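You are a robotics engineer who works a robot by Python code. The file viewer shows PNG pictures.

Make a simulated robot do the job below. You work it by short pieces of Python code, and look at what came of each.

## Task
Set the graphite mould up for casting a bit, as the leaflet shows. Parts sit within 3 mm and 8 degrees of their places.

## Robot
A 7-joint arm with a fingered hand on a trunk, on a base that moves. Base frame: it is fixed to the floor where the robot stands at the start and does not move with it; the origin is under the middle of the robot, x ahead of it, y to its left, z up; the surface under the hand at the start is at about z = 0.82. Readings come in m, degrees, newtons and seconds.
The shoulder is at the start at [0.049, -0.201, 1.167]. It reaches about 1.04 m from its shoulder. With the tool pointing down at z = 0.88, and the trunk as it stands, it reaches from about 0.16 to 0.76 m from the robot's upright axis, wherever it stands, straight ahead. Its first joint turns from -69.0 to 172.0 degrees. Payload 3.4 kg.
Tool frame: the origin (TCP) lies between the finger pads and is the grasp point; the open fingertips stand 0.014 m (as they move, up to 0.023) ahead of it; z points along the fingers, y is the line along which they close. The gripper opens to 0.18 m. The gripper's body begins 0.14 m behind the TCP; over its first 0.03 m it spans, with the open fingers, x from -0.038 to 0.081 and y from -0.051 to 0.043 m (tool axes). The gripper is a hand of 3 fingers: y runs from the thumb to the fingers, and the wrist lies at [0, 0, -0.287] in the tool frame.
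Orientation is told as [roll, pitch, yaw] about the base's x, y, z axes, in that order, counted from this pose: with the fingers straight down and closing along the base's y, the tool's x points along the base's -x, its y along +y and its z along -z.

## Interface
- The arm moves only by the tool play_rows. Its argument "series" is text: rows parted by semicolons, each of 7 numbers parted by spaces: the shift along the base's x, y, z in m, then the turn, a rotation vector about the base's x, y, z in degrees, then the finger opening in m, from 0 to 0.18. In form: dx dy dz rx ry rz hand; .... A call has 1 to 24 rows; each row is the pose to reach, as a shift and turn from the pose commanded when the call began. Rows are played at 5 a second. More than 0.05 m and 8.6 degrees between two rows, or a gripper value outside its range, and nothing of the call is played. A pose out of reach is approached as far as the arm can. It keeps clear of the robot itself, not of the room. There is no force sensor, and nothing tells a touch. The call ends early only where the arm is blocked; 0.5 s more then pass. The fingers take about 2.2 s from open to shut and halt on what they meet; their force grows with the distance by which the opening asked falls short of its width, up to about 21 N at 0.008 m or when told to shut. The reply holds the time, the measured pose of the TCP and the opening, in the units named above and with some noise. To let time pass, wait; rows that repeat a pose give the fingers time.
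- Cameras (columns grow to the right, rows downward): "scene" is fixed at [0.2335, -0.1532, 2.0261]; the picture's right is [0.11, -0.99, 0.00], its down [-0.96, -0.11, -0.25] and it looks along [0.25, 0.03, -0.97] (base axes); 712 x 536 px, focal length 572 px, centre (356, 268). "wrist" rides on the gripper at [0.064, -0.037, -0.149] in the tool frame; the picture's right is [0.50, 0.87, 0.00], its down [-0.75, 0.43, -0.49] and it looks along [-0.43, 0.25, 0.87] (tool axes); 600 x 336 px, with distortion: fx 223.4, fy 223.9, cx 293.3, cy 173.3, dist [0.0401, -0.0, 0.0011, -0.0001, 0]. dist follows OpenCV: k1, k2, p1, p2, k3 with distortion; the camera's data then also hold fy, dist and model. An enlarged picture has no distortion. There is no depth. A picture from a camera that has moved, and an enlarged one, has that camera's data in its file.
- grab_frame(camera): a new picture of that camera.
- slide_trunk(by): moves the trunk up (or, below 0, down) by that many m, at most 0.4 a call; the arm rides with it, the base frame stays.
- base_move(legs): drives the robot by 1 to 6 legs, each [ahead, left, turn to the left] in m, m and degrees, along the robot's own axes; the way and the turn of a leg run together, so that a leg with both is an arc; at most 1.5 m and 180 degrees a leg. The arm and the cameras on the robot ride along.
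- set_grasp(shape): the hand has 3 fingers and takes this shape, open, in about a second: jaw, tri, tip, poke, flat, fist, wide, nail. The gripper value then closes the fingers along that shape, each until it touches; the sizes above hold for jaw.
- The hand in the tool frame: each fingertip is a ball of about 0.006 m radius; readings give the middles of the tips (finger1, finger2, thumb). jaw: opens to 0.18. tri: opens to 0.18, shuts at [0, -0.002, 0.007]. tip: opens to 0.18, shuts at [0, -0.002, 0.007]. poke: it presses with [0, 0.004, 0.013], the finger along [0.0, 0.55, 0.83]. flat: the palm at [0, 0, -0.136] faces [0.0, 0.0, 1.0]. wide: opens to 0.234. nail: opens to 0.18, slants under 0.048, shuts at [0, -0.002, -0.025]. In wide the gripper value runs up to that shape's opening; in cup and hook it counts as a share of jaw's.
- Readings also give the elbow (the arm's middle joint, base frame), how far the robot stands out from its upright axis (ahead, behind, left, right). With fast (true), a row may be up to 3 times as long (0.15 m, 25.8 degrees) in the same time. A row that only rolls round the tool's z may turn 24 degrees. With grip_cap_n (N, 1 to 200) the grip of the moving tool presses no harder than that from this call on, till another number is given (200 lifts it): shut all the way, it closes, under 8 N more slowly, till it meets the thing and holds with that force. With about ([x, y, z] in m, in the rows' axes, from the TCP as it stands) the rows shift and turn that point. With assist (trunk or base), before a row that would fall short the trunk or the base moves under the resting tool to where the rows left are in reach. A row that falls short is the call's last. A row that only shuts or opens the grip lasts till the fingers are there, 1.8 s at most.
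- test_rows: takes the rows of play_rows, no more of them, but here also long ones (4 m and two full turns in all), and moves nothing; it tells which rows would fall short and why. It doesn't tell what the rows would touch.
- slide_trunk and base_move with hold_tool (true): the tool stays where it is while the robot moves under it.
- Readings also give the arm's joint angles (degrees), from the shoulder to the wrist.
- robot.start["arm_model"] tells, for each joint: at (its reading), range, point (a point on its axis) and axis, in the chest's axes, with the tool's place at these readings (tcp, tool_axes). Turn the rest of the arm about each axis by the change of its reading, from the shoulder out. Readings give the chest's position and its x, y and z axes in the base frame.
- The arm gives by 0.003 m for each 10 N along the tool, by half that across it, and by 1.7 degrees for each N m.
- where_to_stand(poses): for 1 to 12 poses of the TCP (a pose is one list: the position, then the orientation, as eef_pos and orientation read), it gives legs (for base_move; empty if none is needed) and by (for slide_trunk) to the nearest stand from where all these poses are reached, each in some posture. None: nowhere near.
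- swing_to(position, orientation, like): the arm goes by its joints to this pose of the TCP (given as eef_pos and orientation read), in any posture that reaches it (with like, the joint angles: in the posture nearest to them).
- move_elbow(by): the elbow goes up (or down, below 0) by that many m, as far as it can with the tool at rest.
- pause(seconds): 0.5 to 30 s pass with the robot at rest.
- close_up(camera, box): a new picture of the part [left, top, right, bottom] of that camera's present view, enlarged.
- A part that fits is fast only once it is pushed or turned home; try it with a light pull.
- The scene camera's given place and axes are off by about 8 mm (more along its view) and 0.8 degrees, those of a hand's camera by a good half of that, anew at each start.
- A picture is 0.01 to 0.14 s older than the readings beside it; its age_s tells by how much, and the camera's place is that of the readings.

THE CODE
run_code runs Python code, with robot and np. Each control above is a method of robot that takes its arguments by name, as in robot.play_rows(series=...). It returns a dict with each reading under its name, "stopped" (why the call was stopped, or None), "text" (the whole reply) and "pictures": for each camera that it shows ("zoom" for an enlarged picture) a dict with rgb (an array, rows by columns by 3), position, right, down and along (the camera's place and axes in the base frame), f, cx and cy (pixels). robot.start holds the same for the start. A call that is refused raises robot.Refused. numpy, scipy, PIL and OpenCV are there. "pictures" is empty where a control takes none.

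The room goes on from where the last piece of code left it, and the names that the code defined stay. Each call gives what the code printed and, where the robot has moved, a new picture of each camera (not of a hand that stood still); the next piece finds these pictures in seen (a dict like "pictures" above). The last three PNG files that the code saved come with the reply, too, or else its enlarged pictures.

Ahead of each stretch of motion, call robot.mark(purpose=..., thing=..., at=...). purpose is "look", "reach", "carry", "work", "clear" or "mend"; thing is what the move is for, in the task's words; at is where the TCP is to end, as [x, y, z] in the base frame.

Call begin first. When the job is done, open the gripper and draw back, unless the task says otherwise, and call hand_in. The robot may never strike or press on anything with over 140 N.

Request:
begin()

```text
The code runs in /workdir/runs/start0.
t: 0.0
eef_pos: [0.302, -0.4239, 1.1557]
orientation: [0.0, 0.2, 0.0]
width: 0.1798
shape: jaw
fingertips: [[0.0831, 0.0477, 0.0069], [-0.0829, 0.0481, 0.0069], [0.0008, -0.0958, 0.0072]]
joint angles: [34.9, 109.1, 1.8, 109.5, -61.6, 113.2, 110.5]
elbow: [0.0125, -0.5653, 1.2914]
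trunk travel left (down, up): [-0.275, 0.267]
robot x, y, heading: [-0.0027, 0.0021, -0.1]
stands out: [0.395, 0.256, 0.238, 0.65]
chest position: [0.0309, -0.0077, 1.1684]
chest axes: [[0.9953, 0.0006, -0.0973], [0.0, 1.0, 0.0059], [0.0973, -0.0059, 0.9952]]
at 0 s; pictures: scene, wrist
```

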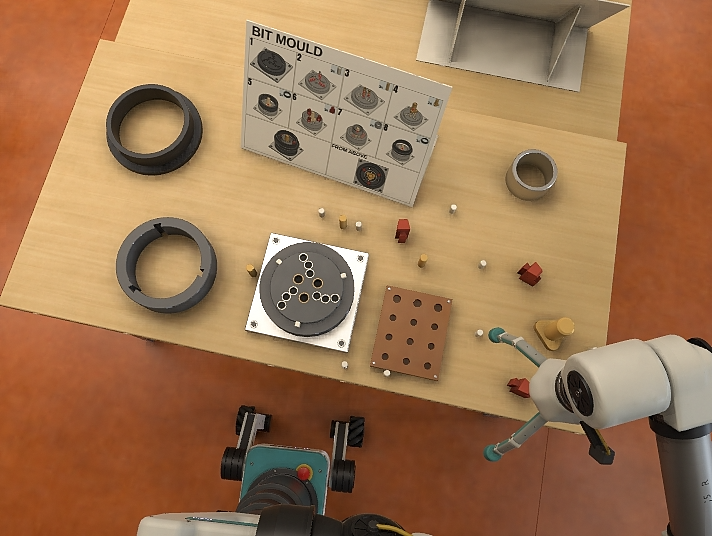

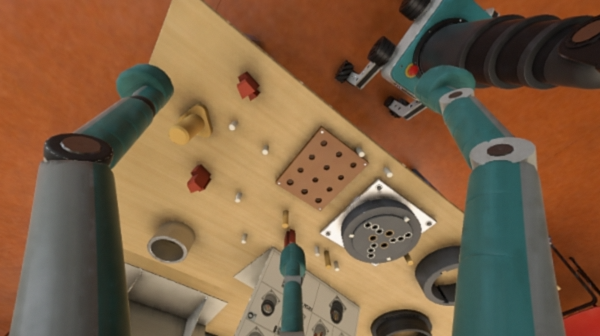

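```python
from PIL import Image
import cv2, os
def save(p, name, scale=1):
    im = Image.fromarray(p['rgb'] if isinstance(p,dict) else p)
    if scale!=1: im = im.resize((int(im.width*scale), int(im.height*scale)), Image.LANCZOS)
    im.save(name)
r = robot.close_up(camera='scene', box=[235,10,460,215])
print(r.keys()); print(r['text']); z=r['pictures']['zoom']; print({k:v for k,v in z.items() if k!='rgb'}, z['rgb'].shape)
save(z,'leaf.png')
print(robot.start.keys()); print(robot.start['arm_model'])
for c,p in robot.start['pictures'].items(): print(c,{k:v for k,v in p.items() if k!='rgb'})
```

```text
dict_keys(['stopped', 'text', '2.61 times; it has an f, cx and cy of its own', 'pictures'])
2.61 times; it has an f, cx and cy of its own
{'position': array([ 0.2335, -0.1532,  2.0261]), 'right': array([ 0.1094, -0.994 ,  0.    ]), 'down': array([-0.9627, -0.106 , -0.249 ]), 'along': array([ 0.2475,  0.0272, -0.9685]), 'f': 1497.0, 'cx': 378.2, 'cy': 674.6, 'age_s': 0.103} (536, 712, 3)
dict_keys(['stopped', 'text', 't', 'eef_pos', 'orientation', 'width', 'shape', 'fingertips', 'joint angles', 'elbow', 'trunk travel left (down, up)', 'robot x, y, heading', 'stands out', 'chest position', 'chest axes', 'pictures', 'arm_model'])
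{'at': [34.87, 109.12, 1.84, 109.48, -61.63, 113.17, 110.51], 'range': [[-66.0, 170.0], [-23.0, 147.0], [-147.0, 147.0], [2.0, 144.0], [-164.0, 164.0], [-115.0, 115.0], [-172.0, 172.0]], 'point': [[0.0181, -0.1191, 0.0012], [0.018, -0.194, 0.0016], [-0.0037, -0.3029, 0.0332], [-0.0287, -0.5565, 0.1262], [0.0673, -0.5477, 0.1946], [0.2419, -0.4066, 0.3056], [0.2472, -0.4072, 0.2509]], 'axis': [[-0.0006, -1.0, 0.0059], [-0.8196, -0.0029, -0.573], [-0.1882, -0.9431, 0.274], [-0.5672, 0.3321, 0.7536], [0.8186, 0.3273, 0.4719], [-0.3486, 0.9362, -0.0446], [0.0974, -0.0111, -0.9952]], 'slides': [False, False, False, False, False, False, False], 'tcp': [0.2699, -0.4097, 0.0198], 'tool_axes': [[-0.9952, -0.001, -0.0974], [0.0001, 0.9999, -0.0111], [0.0974, -0.0111, -0.9952]]}
scene {'position': array([ 0.2335, -0.1532,  2.0261]), 'right': array([ 0.1094, -0.994 ,  0.    ]), 'down': array([-0.9627, -0.106 , -0.249 ]), 'along': array([ 0.2475,  0.0272, -0.9685]), 'f': 572.5, 'cx': 356.0, 'cy': 268.0, 'age_s': 0.103}
wrist {'position': array([ 0.24  , -0.4605,  1.3026]), 'right': array([-5.010e-01,  8.654e-01,  5.000e-04]), 'down': array([0.7535, 0.4359, 0.4922]), 'along': array([ 0.4257,  0.2469, -0.8705]), 'f': 223.4, 'cx': 293.3, 'cy': 173.3, 'fy': 223.9, 'dist': array([ 0.0401, -0.    ,  0.0011, -0.0001,  0.    ]), 'model': 'radial', 'age_s': 0.038}
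at 0 s; pictures: leaf.png
```

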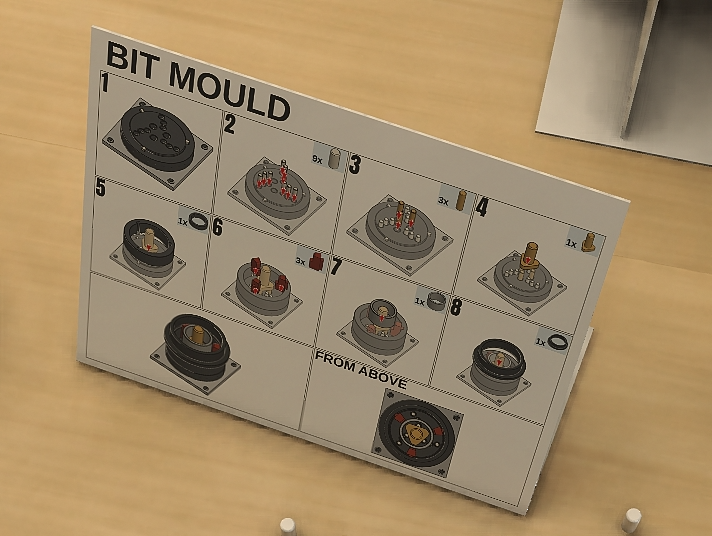

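```python
def zoom(box, name=None, cam='scene', scale=1):
    r = robot.close_up(camera=cam, box=list(box)); z=r['pictures']['zoom']
    if name: save(z,name,scale)
    return z
zoom([245,35,345,110],'a.png',scale=1.6); zoom([340,65,450,145],'b.png',scale=1.6); zoom([242,80,342,170],'c.png',scale=1.6)
```

```text
at 0 s; pictures: a.png, b.png, c.png
```

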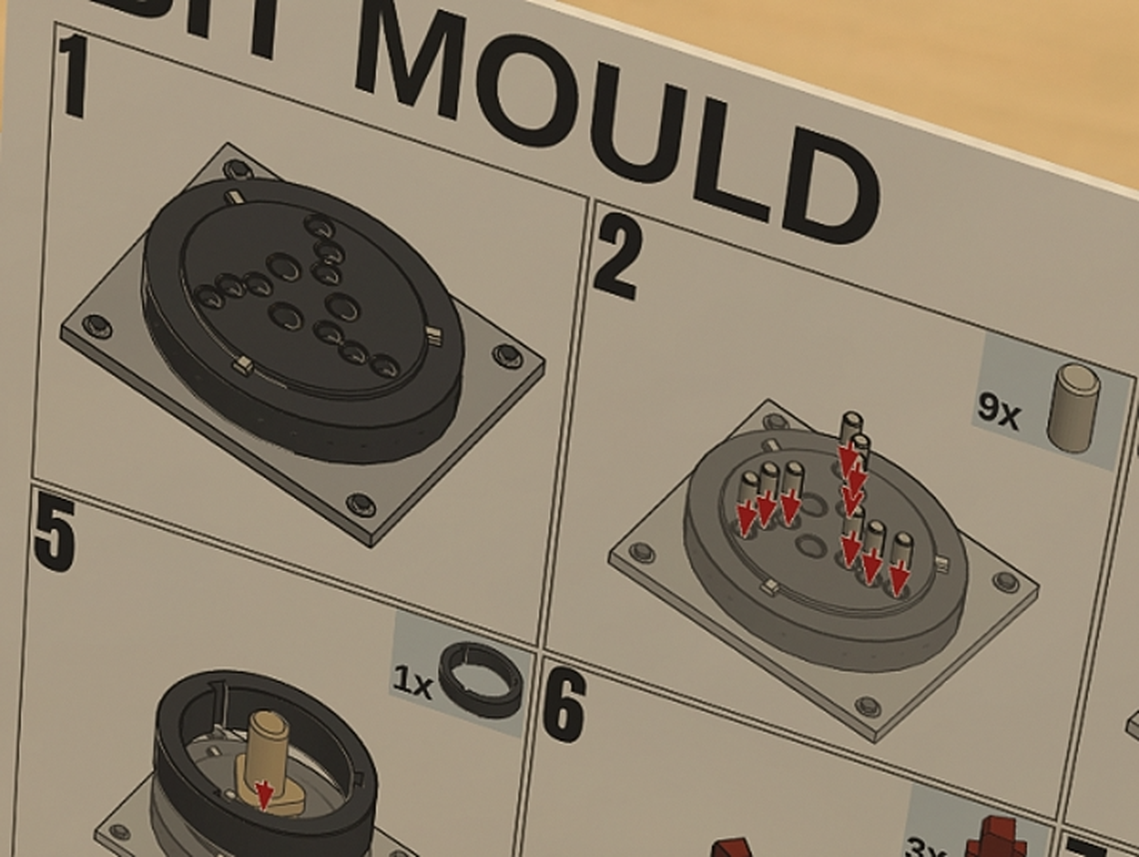

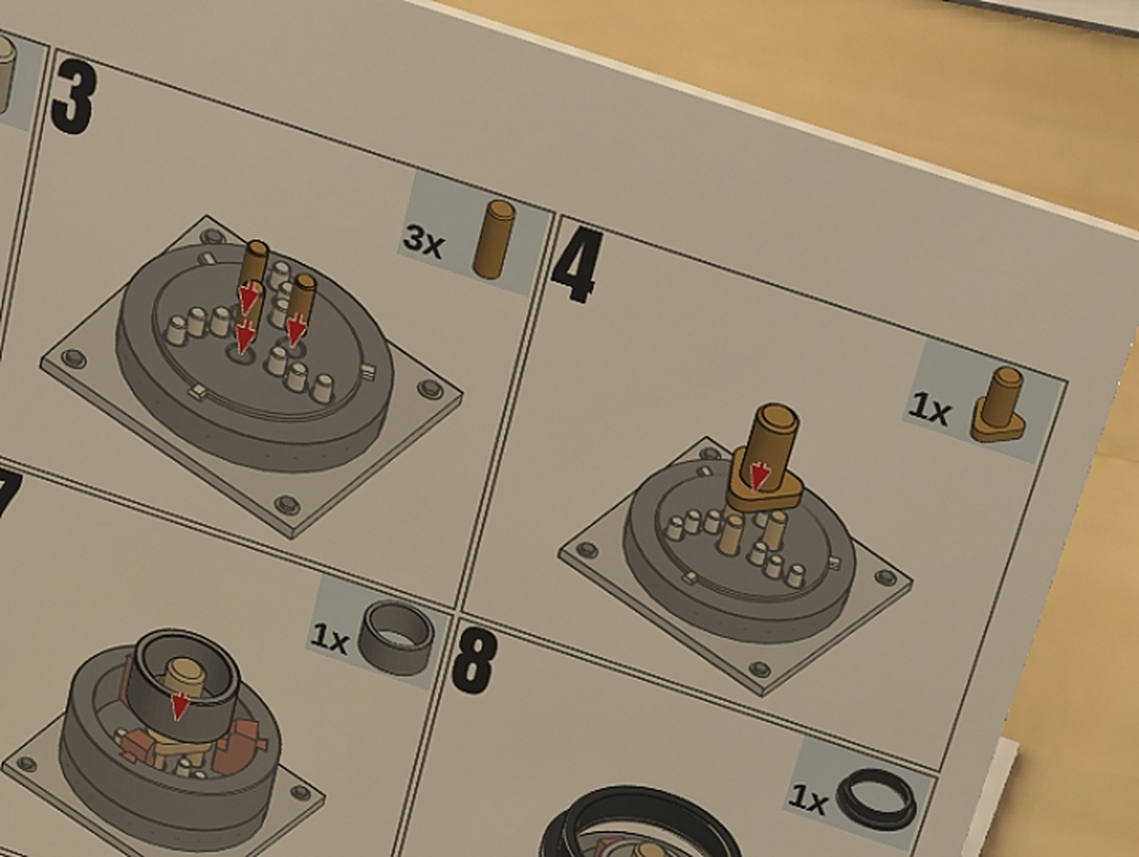

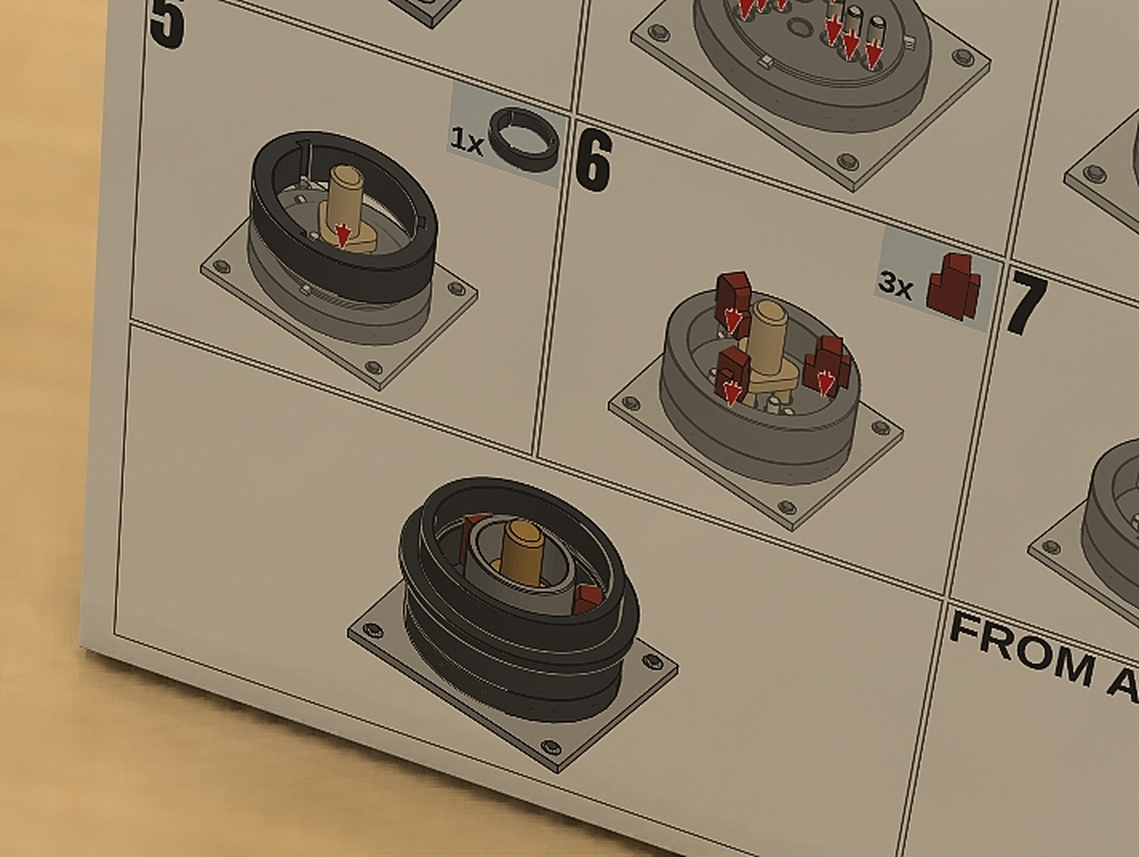

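```python
zoom([330,108,440,180],'a.png',scale=1.6); zoom([330,140,420,207],'b.png',scale=1.6); zoom([240,225,375,355],'c.png',scale=1.6)
```

```text
at 0 s; pictures: a.png, b.png, c.png
```

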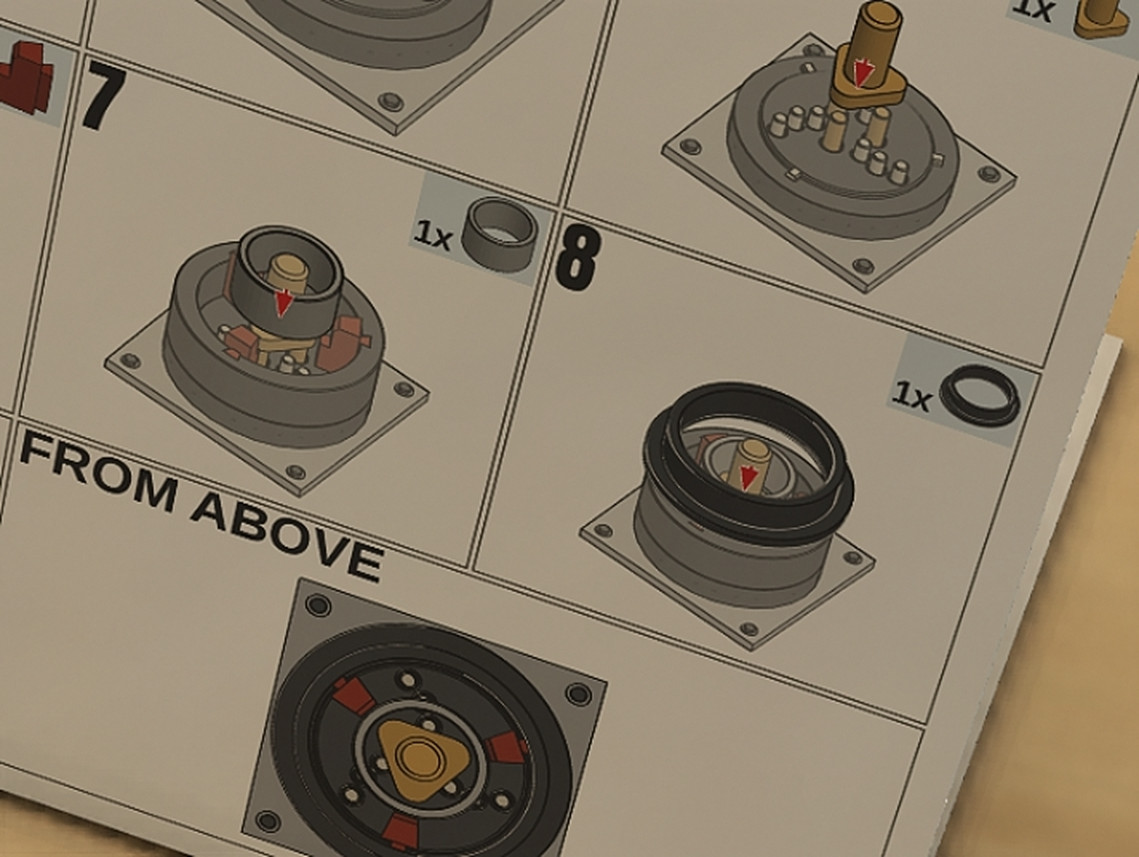

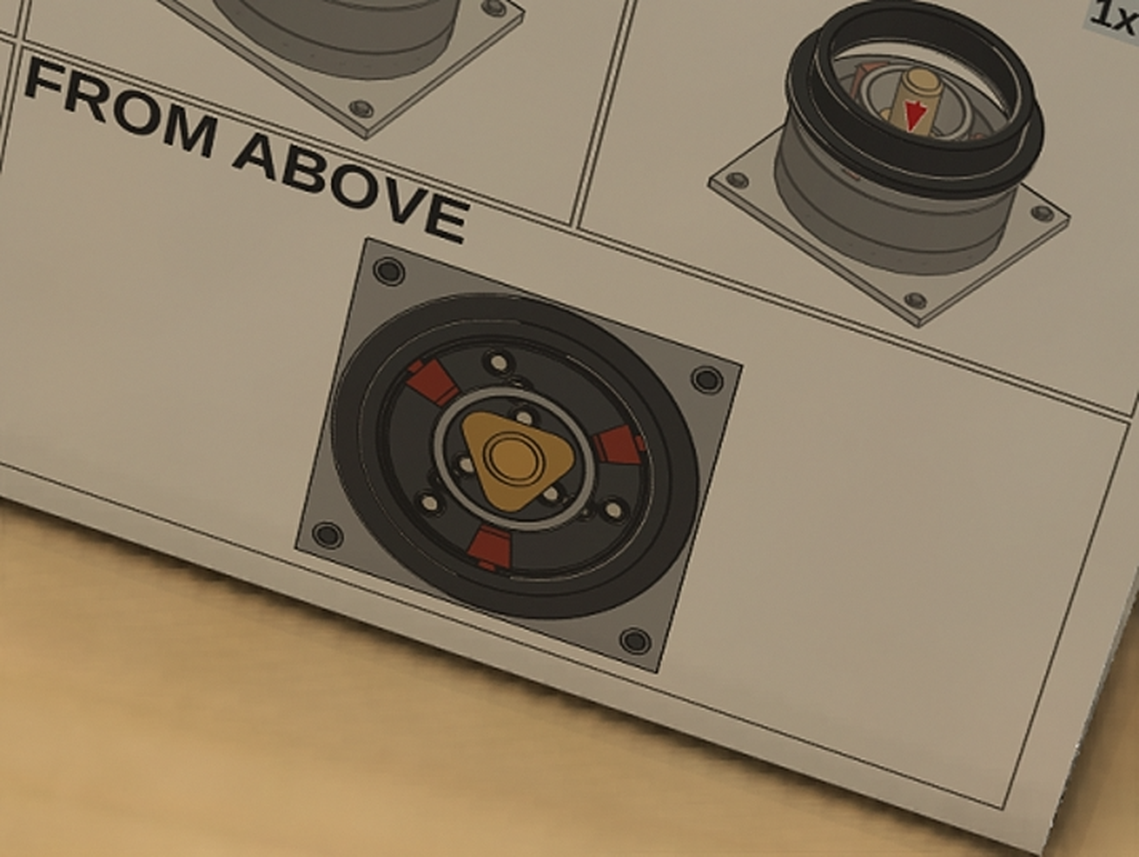

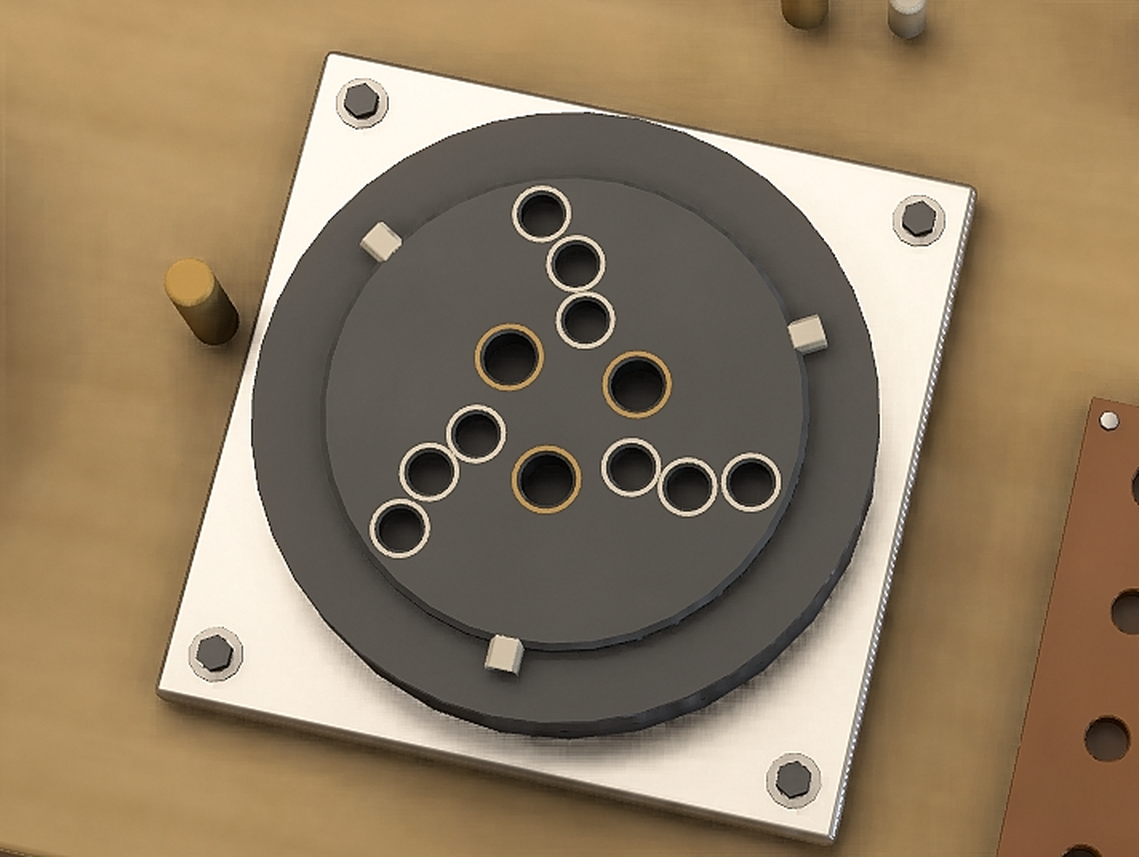

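```python
zoom([305,195,445,290],'a.png',scale=1.6); zoom([440,195,580,300],'b.png',scale=1.6); zoom([450,305,590,410],'c.png',scale=1.6)
```

```text
at 0 s; pictures: a.png, b.png, c.png
```

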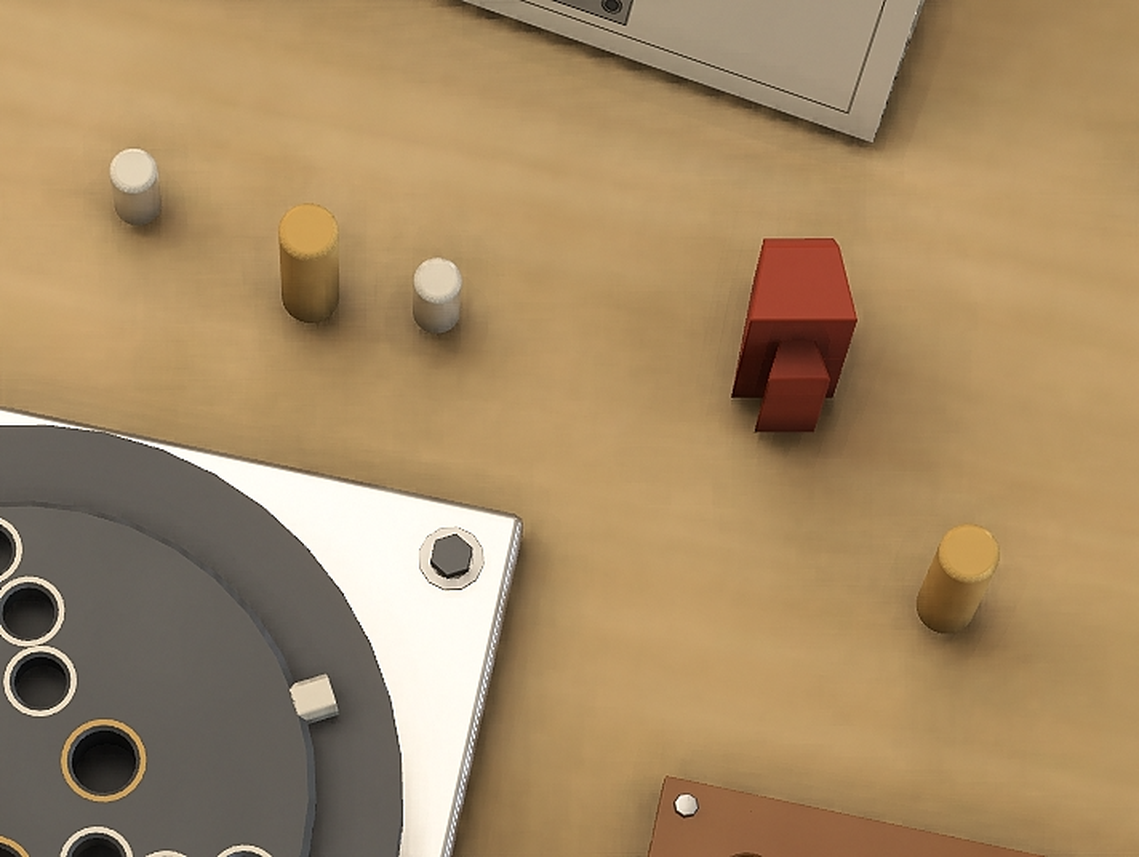

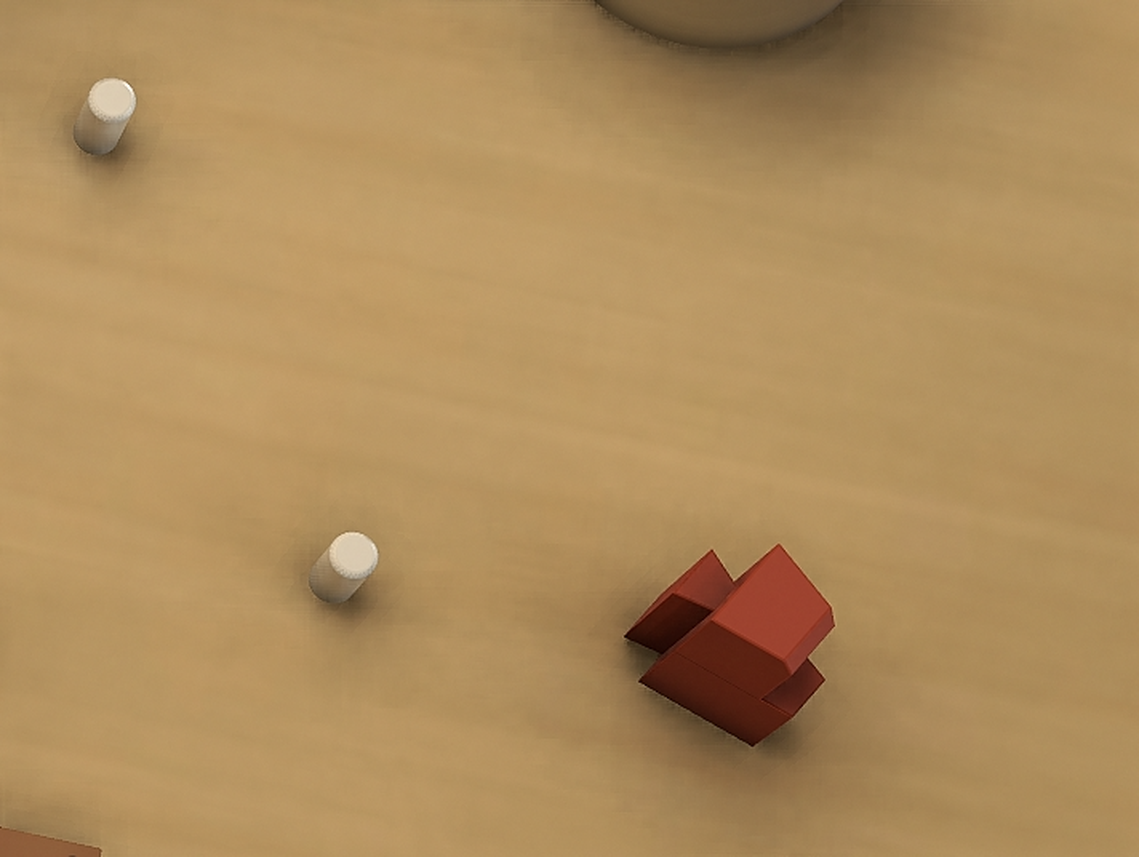

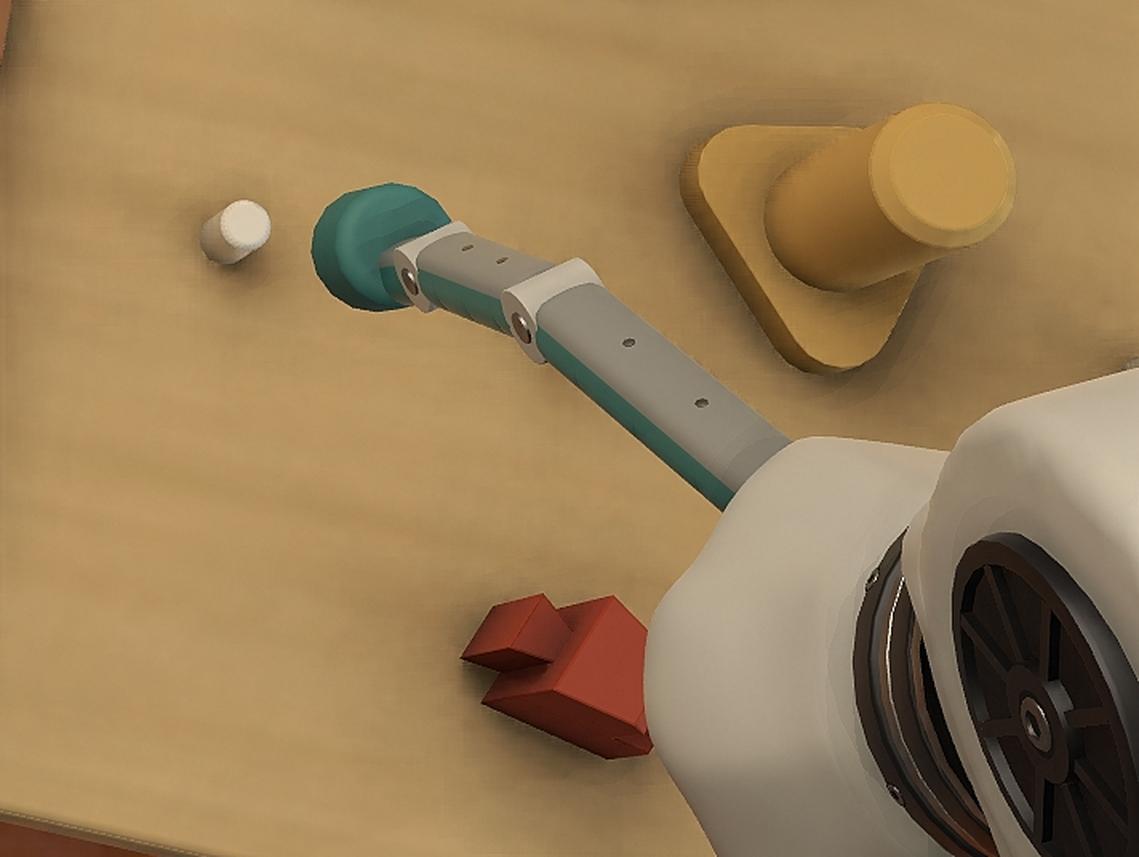

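```python
zoom([100,205,240,320],'a.png',scale=1.6); zoom([90,75,220,185],'b.png',scale=1.6); zoom([325,275,475,395],'c.png',scale=1.6)
```

```text
at 0 s; pictures: a.png, b.png, c.png
```

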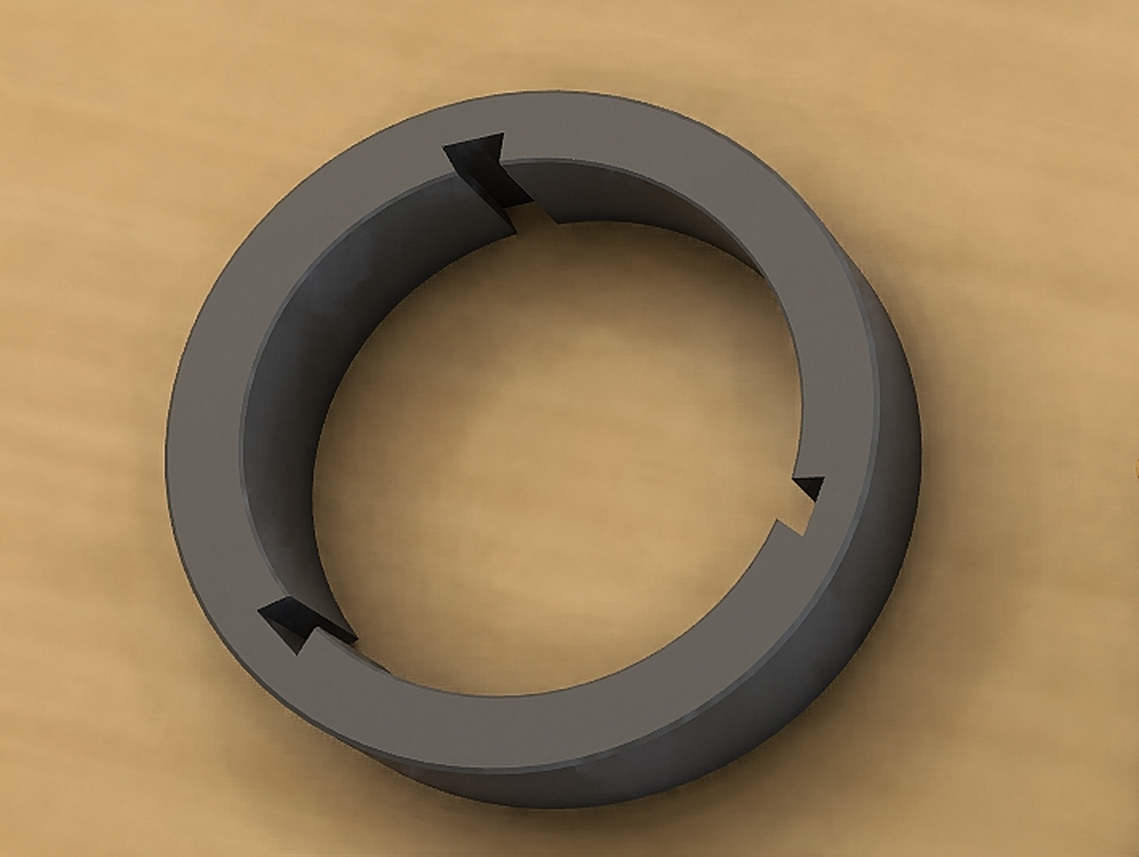

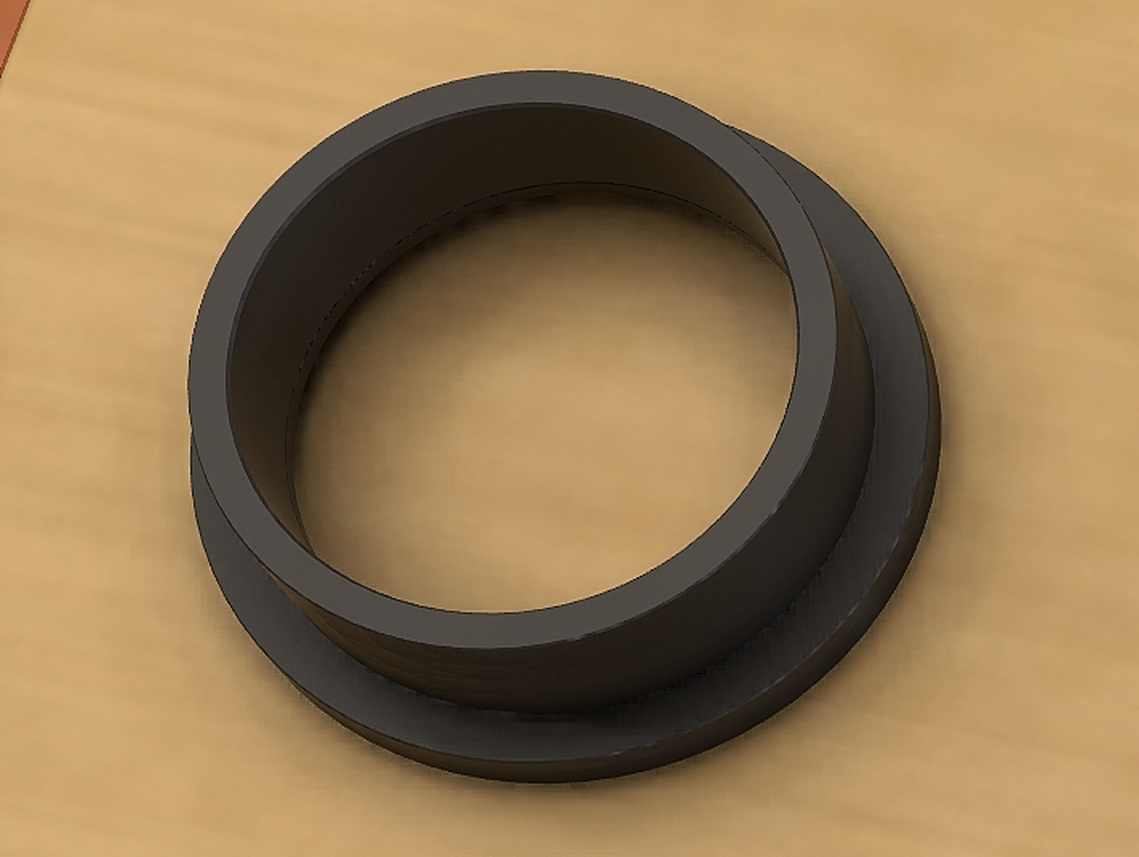

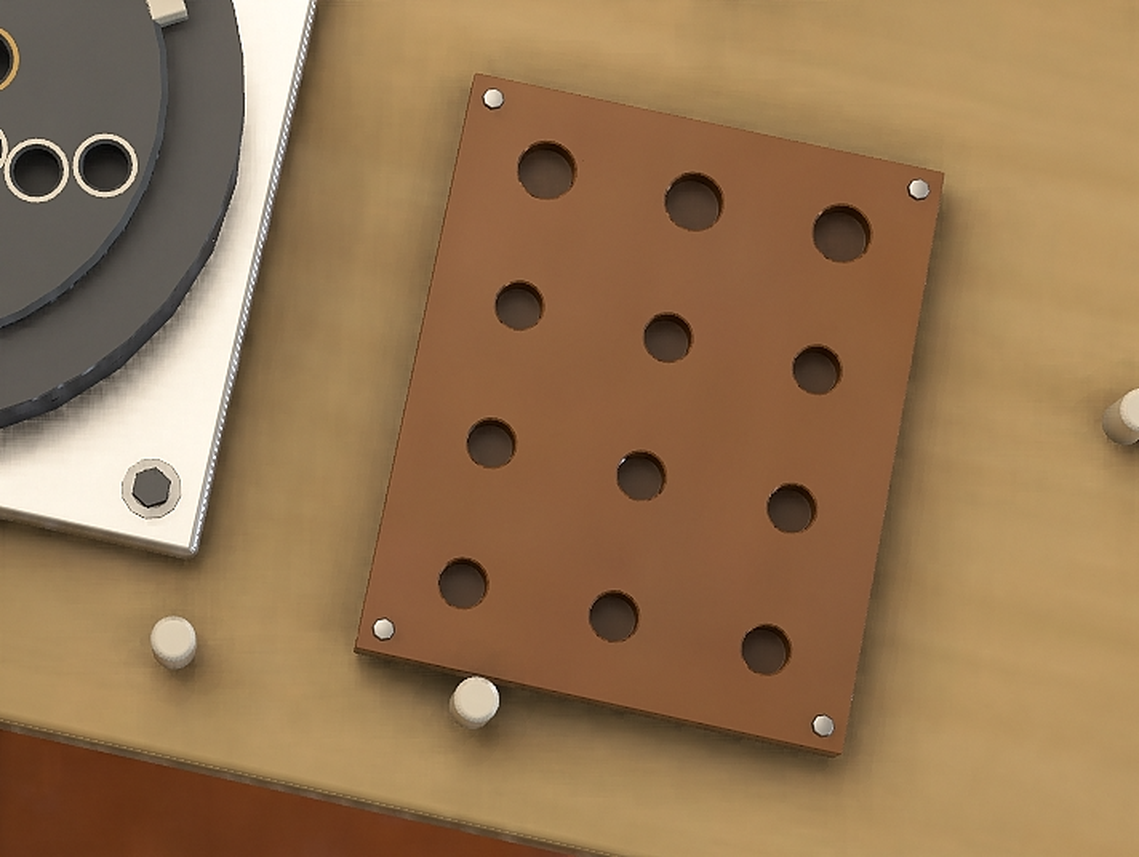

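```python
zoom([130,0,330,170],'a.png',cam='wrist',scale=2); zoom([120,140,340,300],'b.png',cam='wrist',scale=2); zoom([300,130,480,320],'c.png',cam='wrist',scale=2)
```

```text
at 0 s; pictures: a.png, b.png, c.png
```

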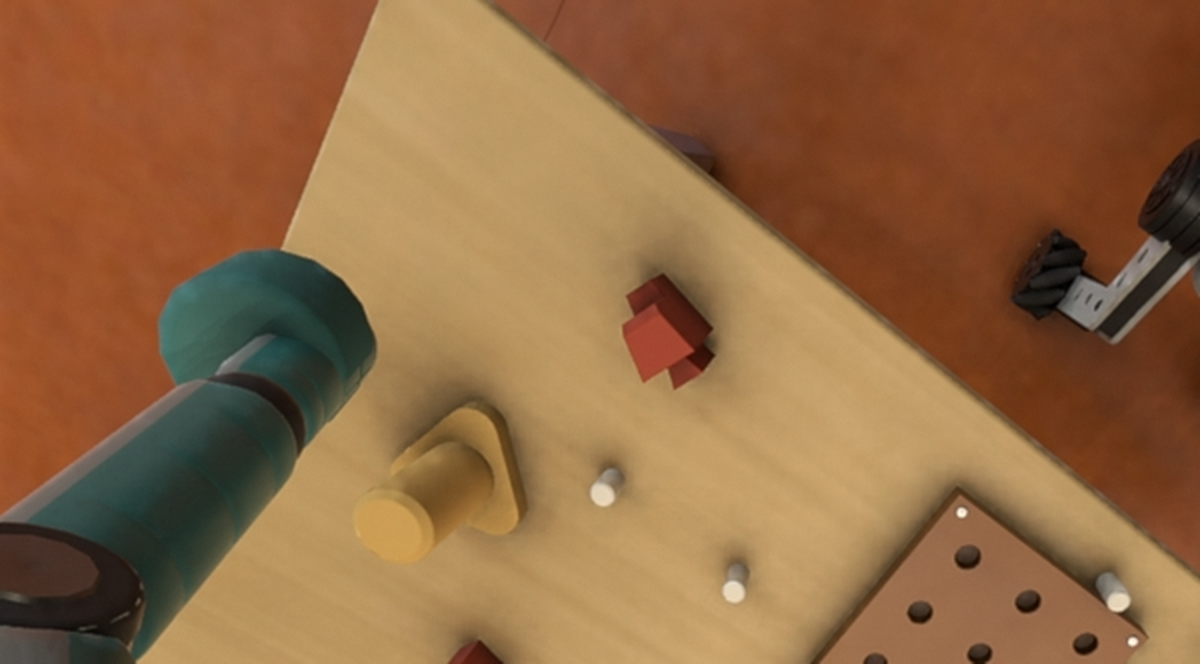

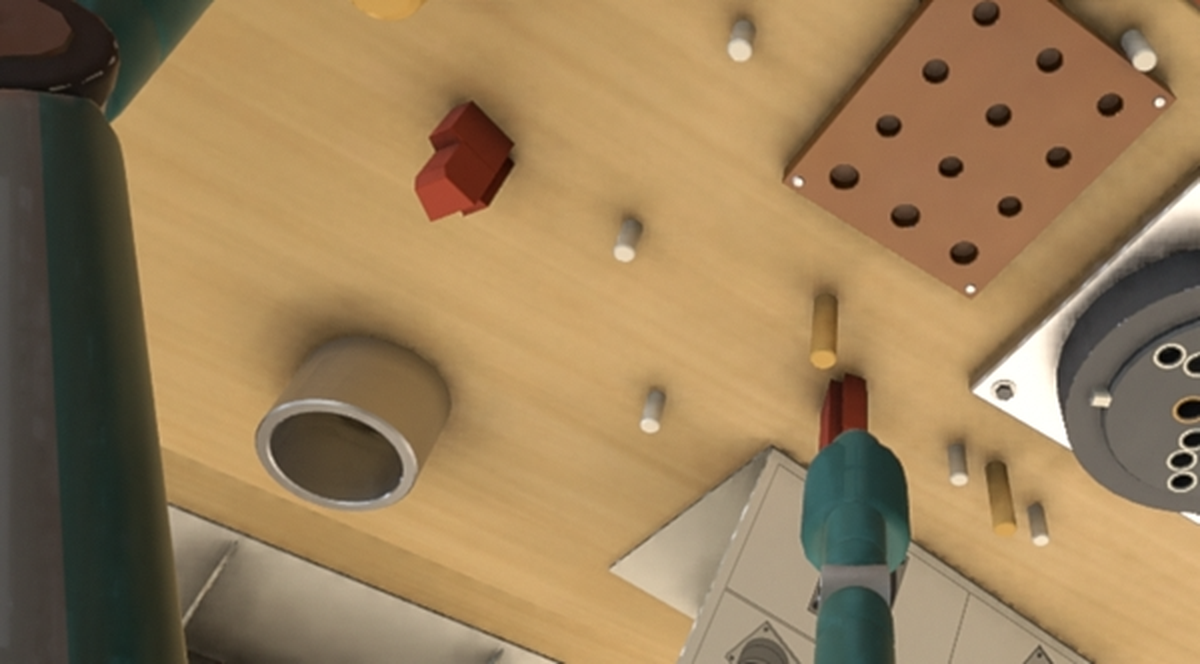

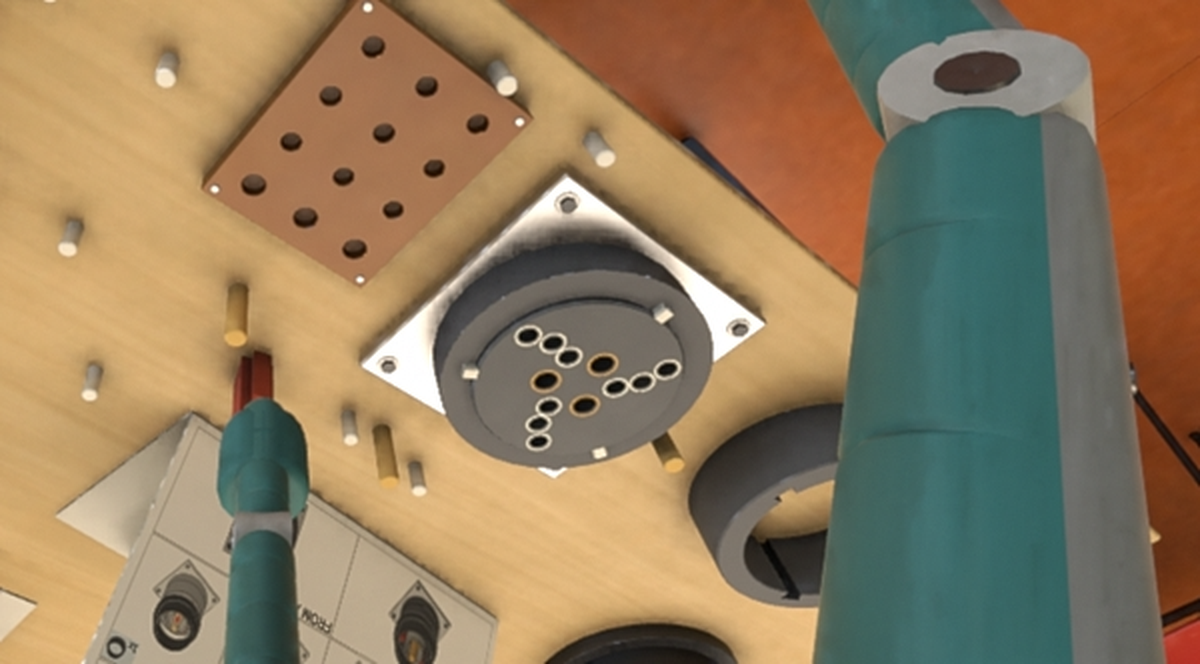

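```python
zoom([400,0,640,130],'a.png',scale=1.6); zoom([470,120,660,330],'b.png',scale=1.6); zoom([0,0,300,340],'c.png',scale=1.6)
```

```text
at 0 s; pictures: a.png, b.png, c.png
```

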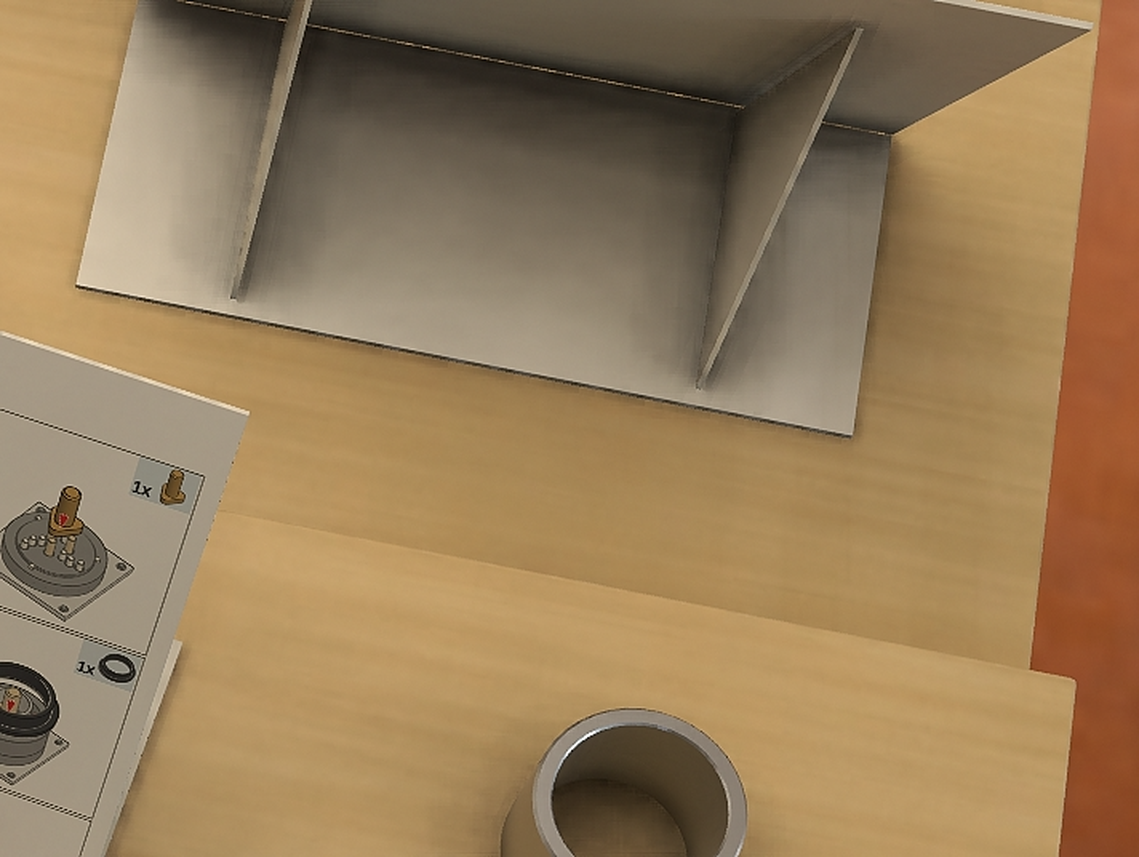

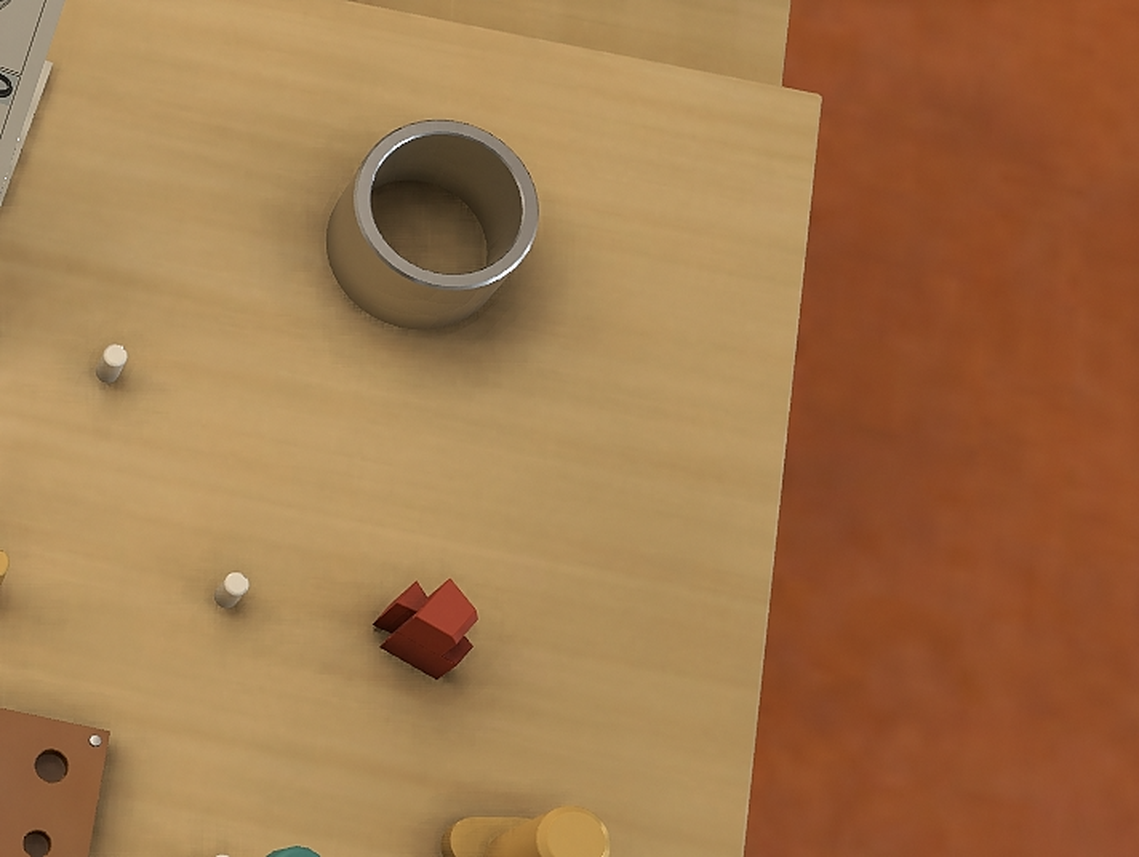

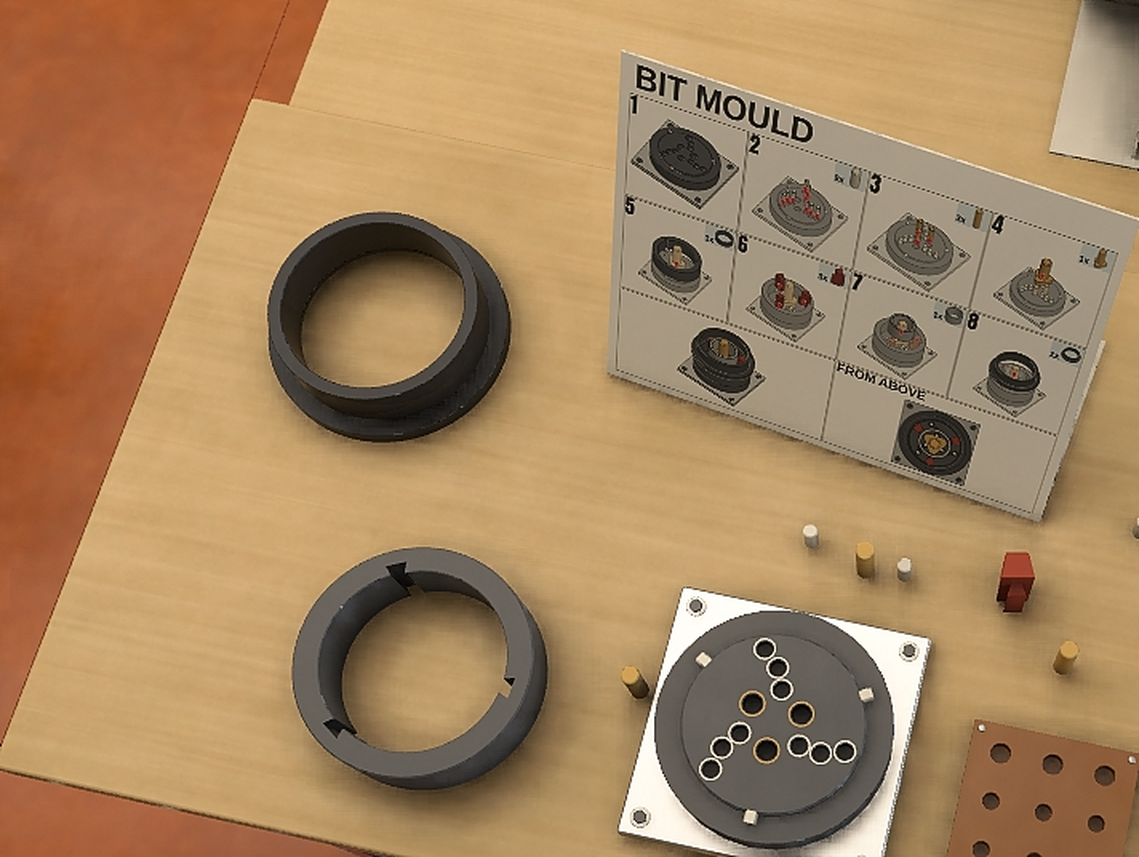

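```python
zoom([540,310,660,440],'a.png',scale=1.6); zoom([80,20,200,220],'b.png',cam='wrist',scale=2); zoom([400,200,600,336],'c.png',cam='wrist',scale=2)
```

```text
at 0 s; pictures: a.png, b.png, c.png
```

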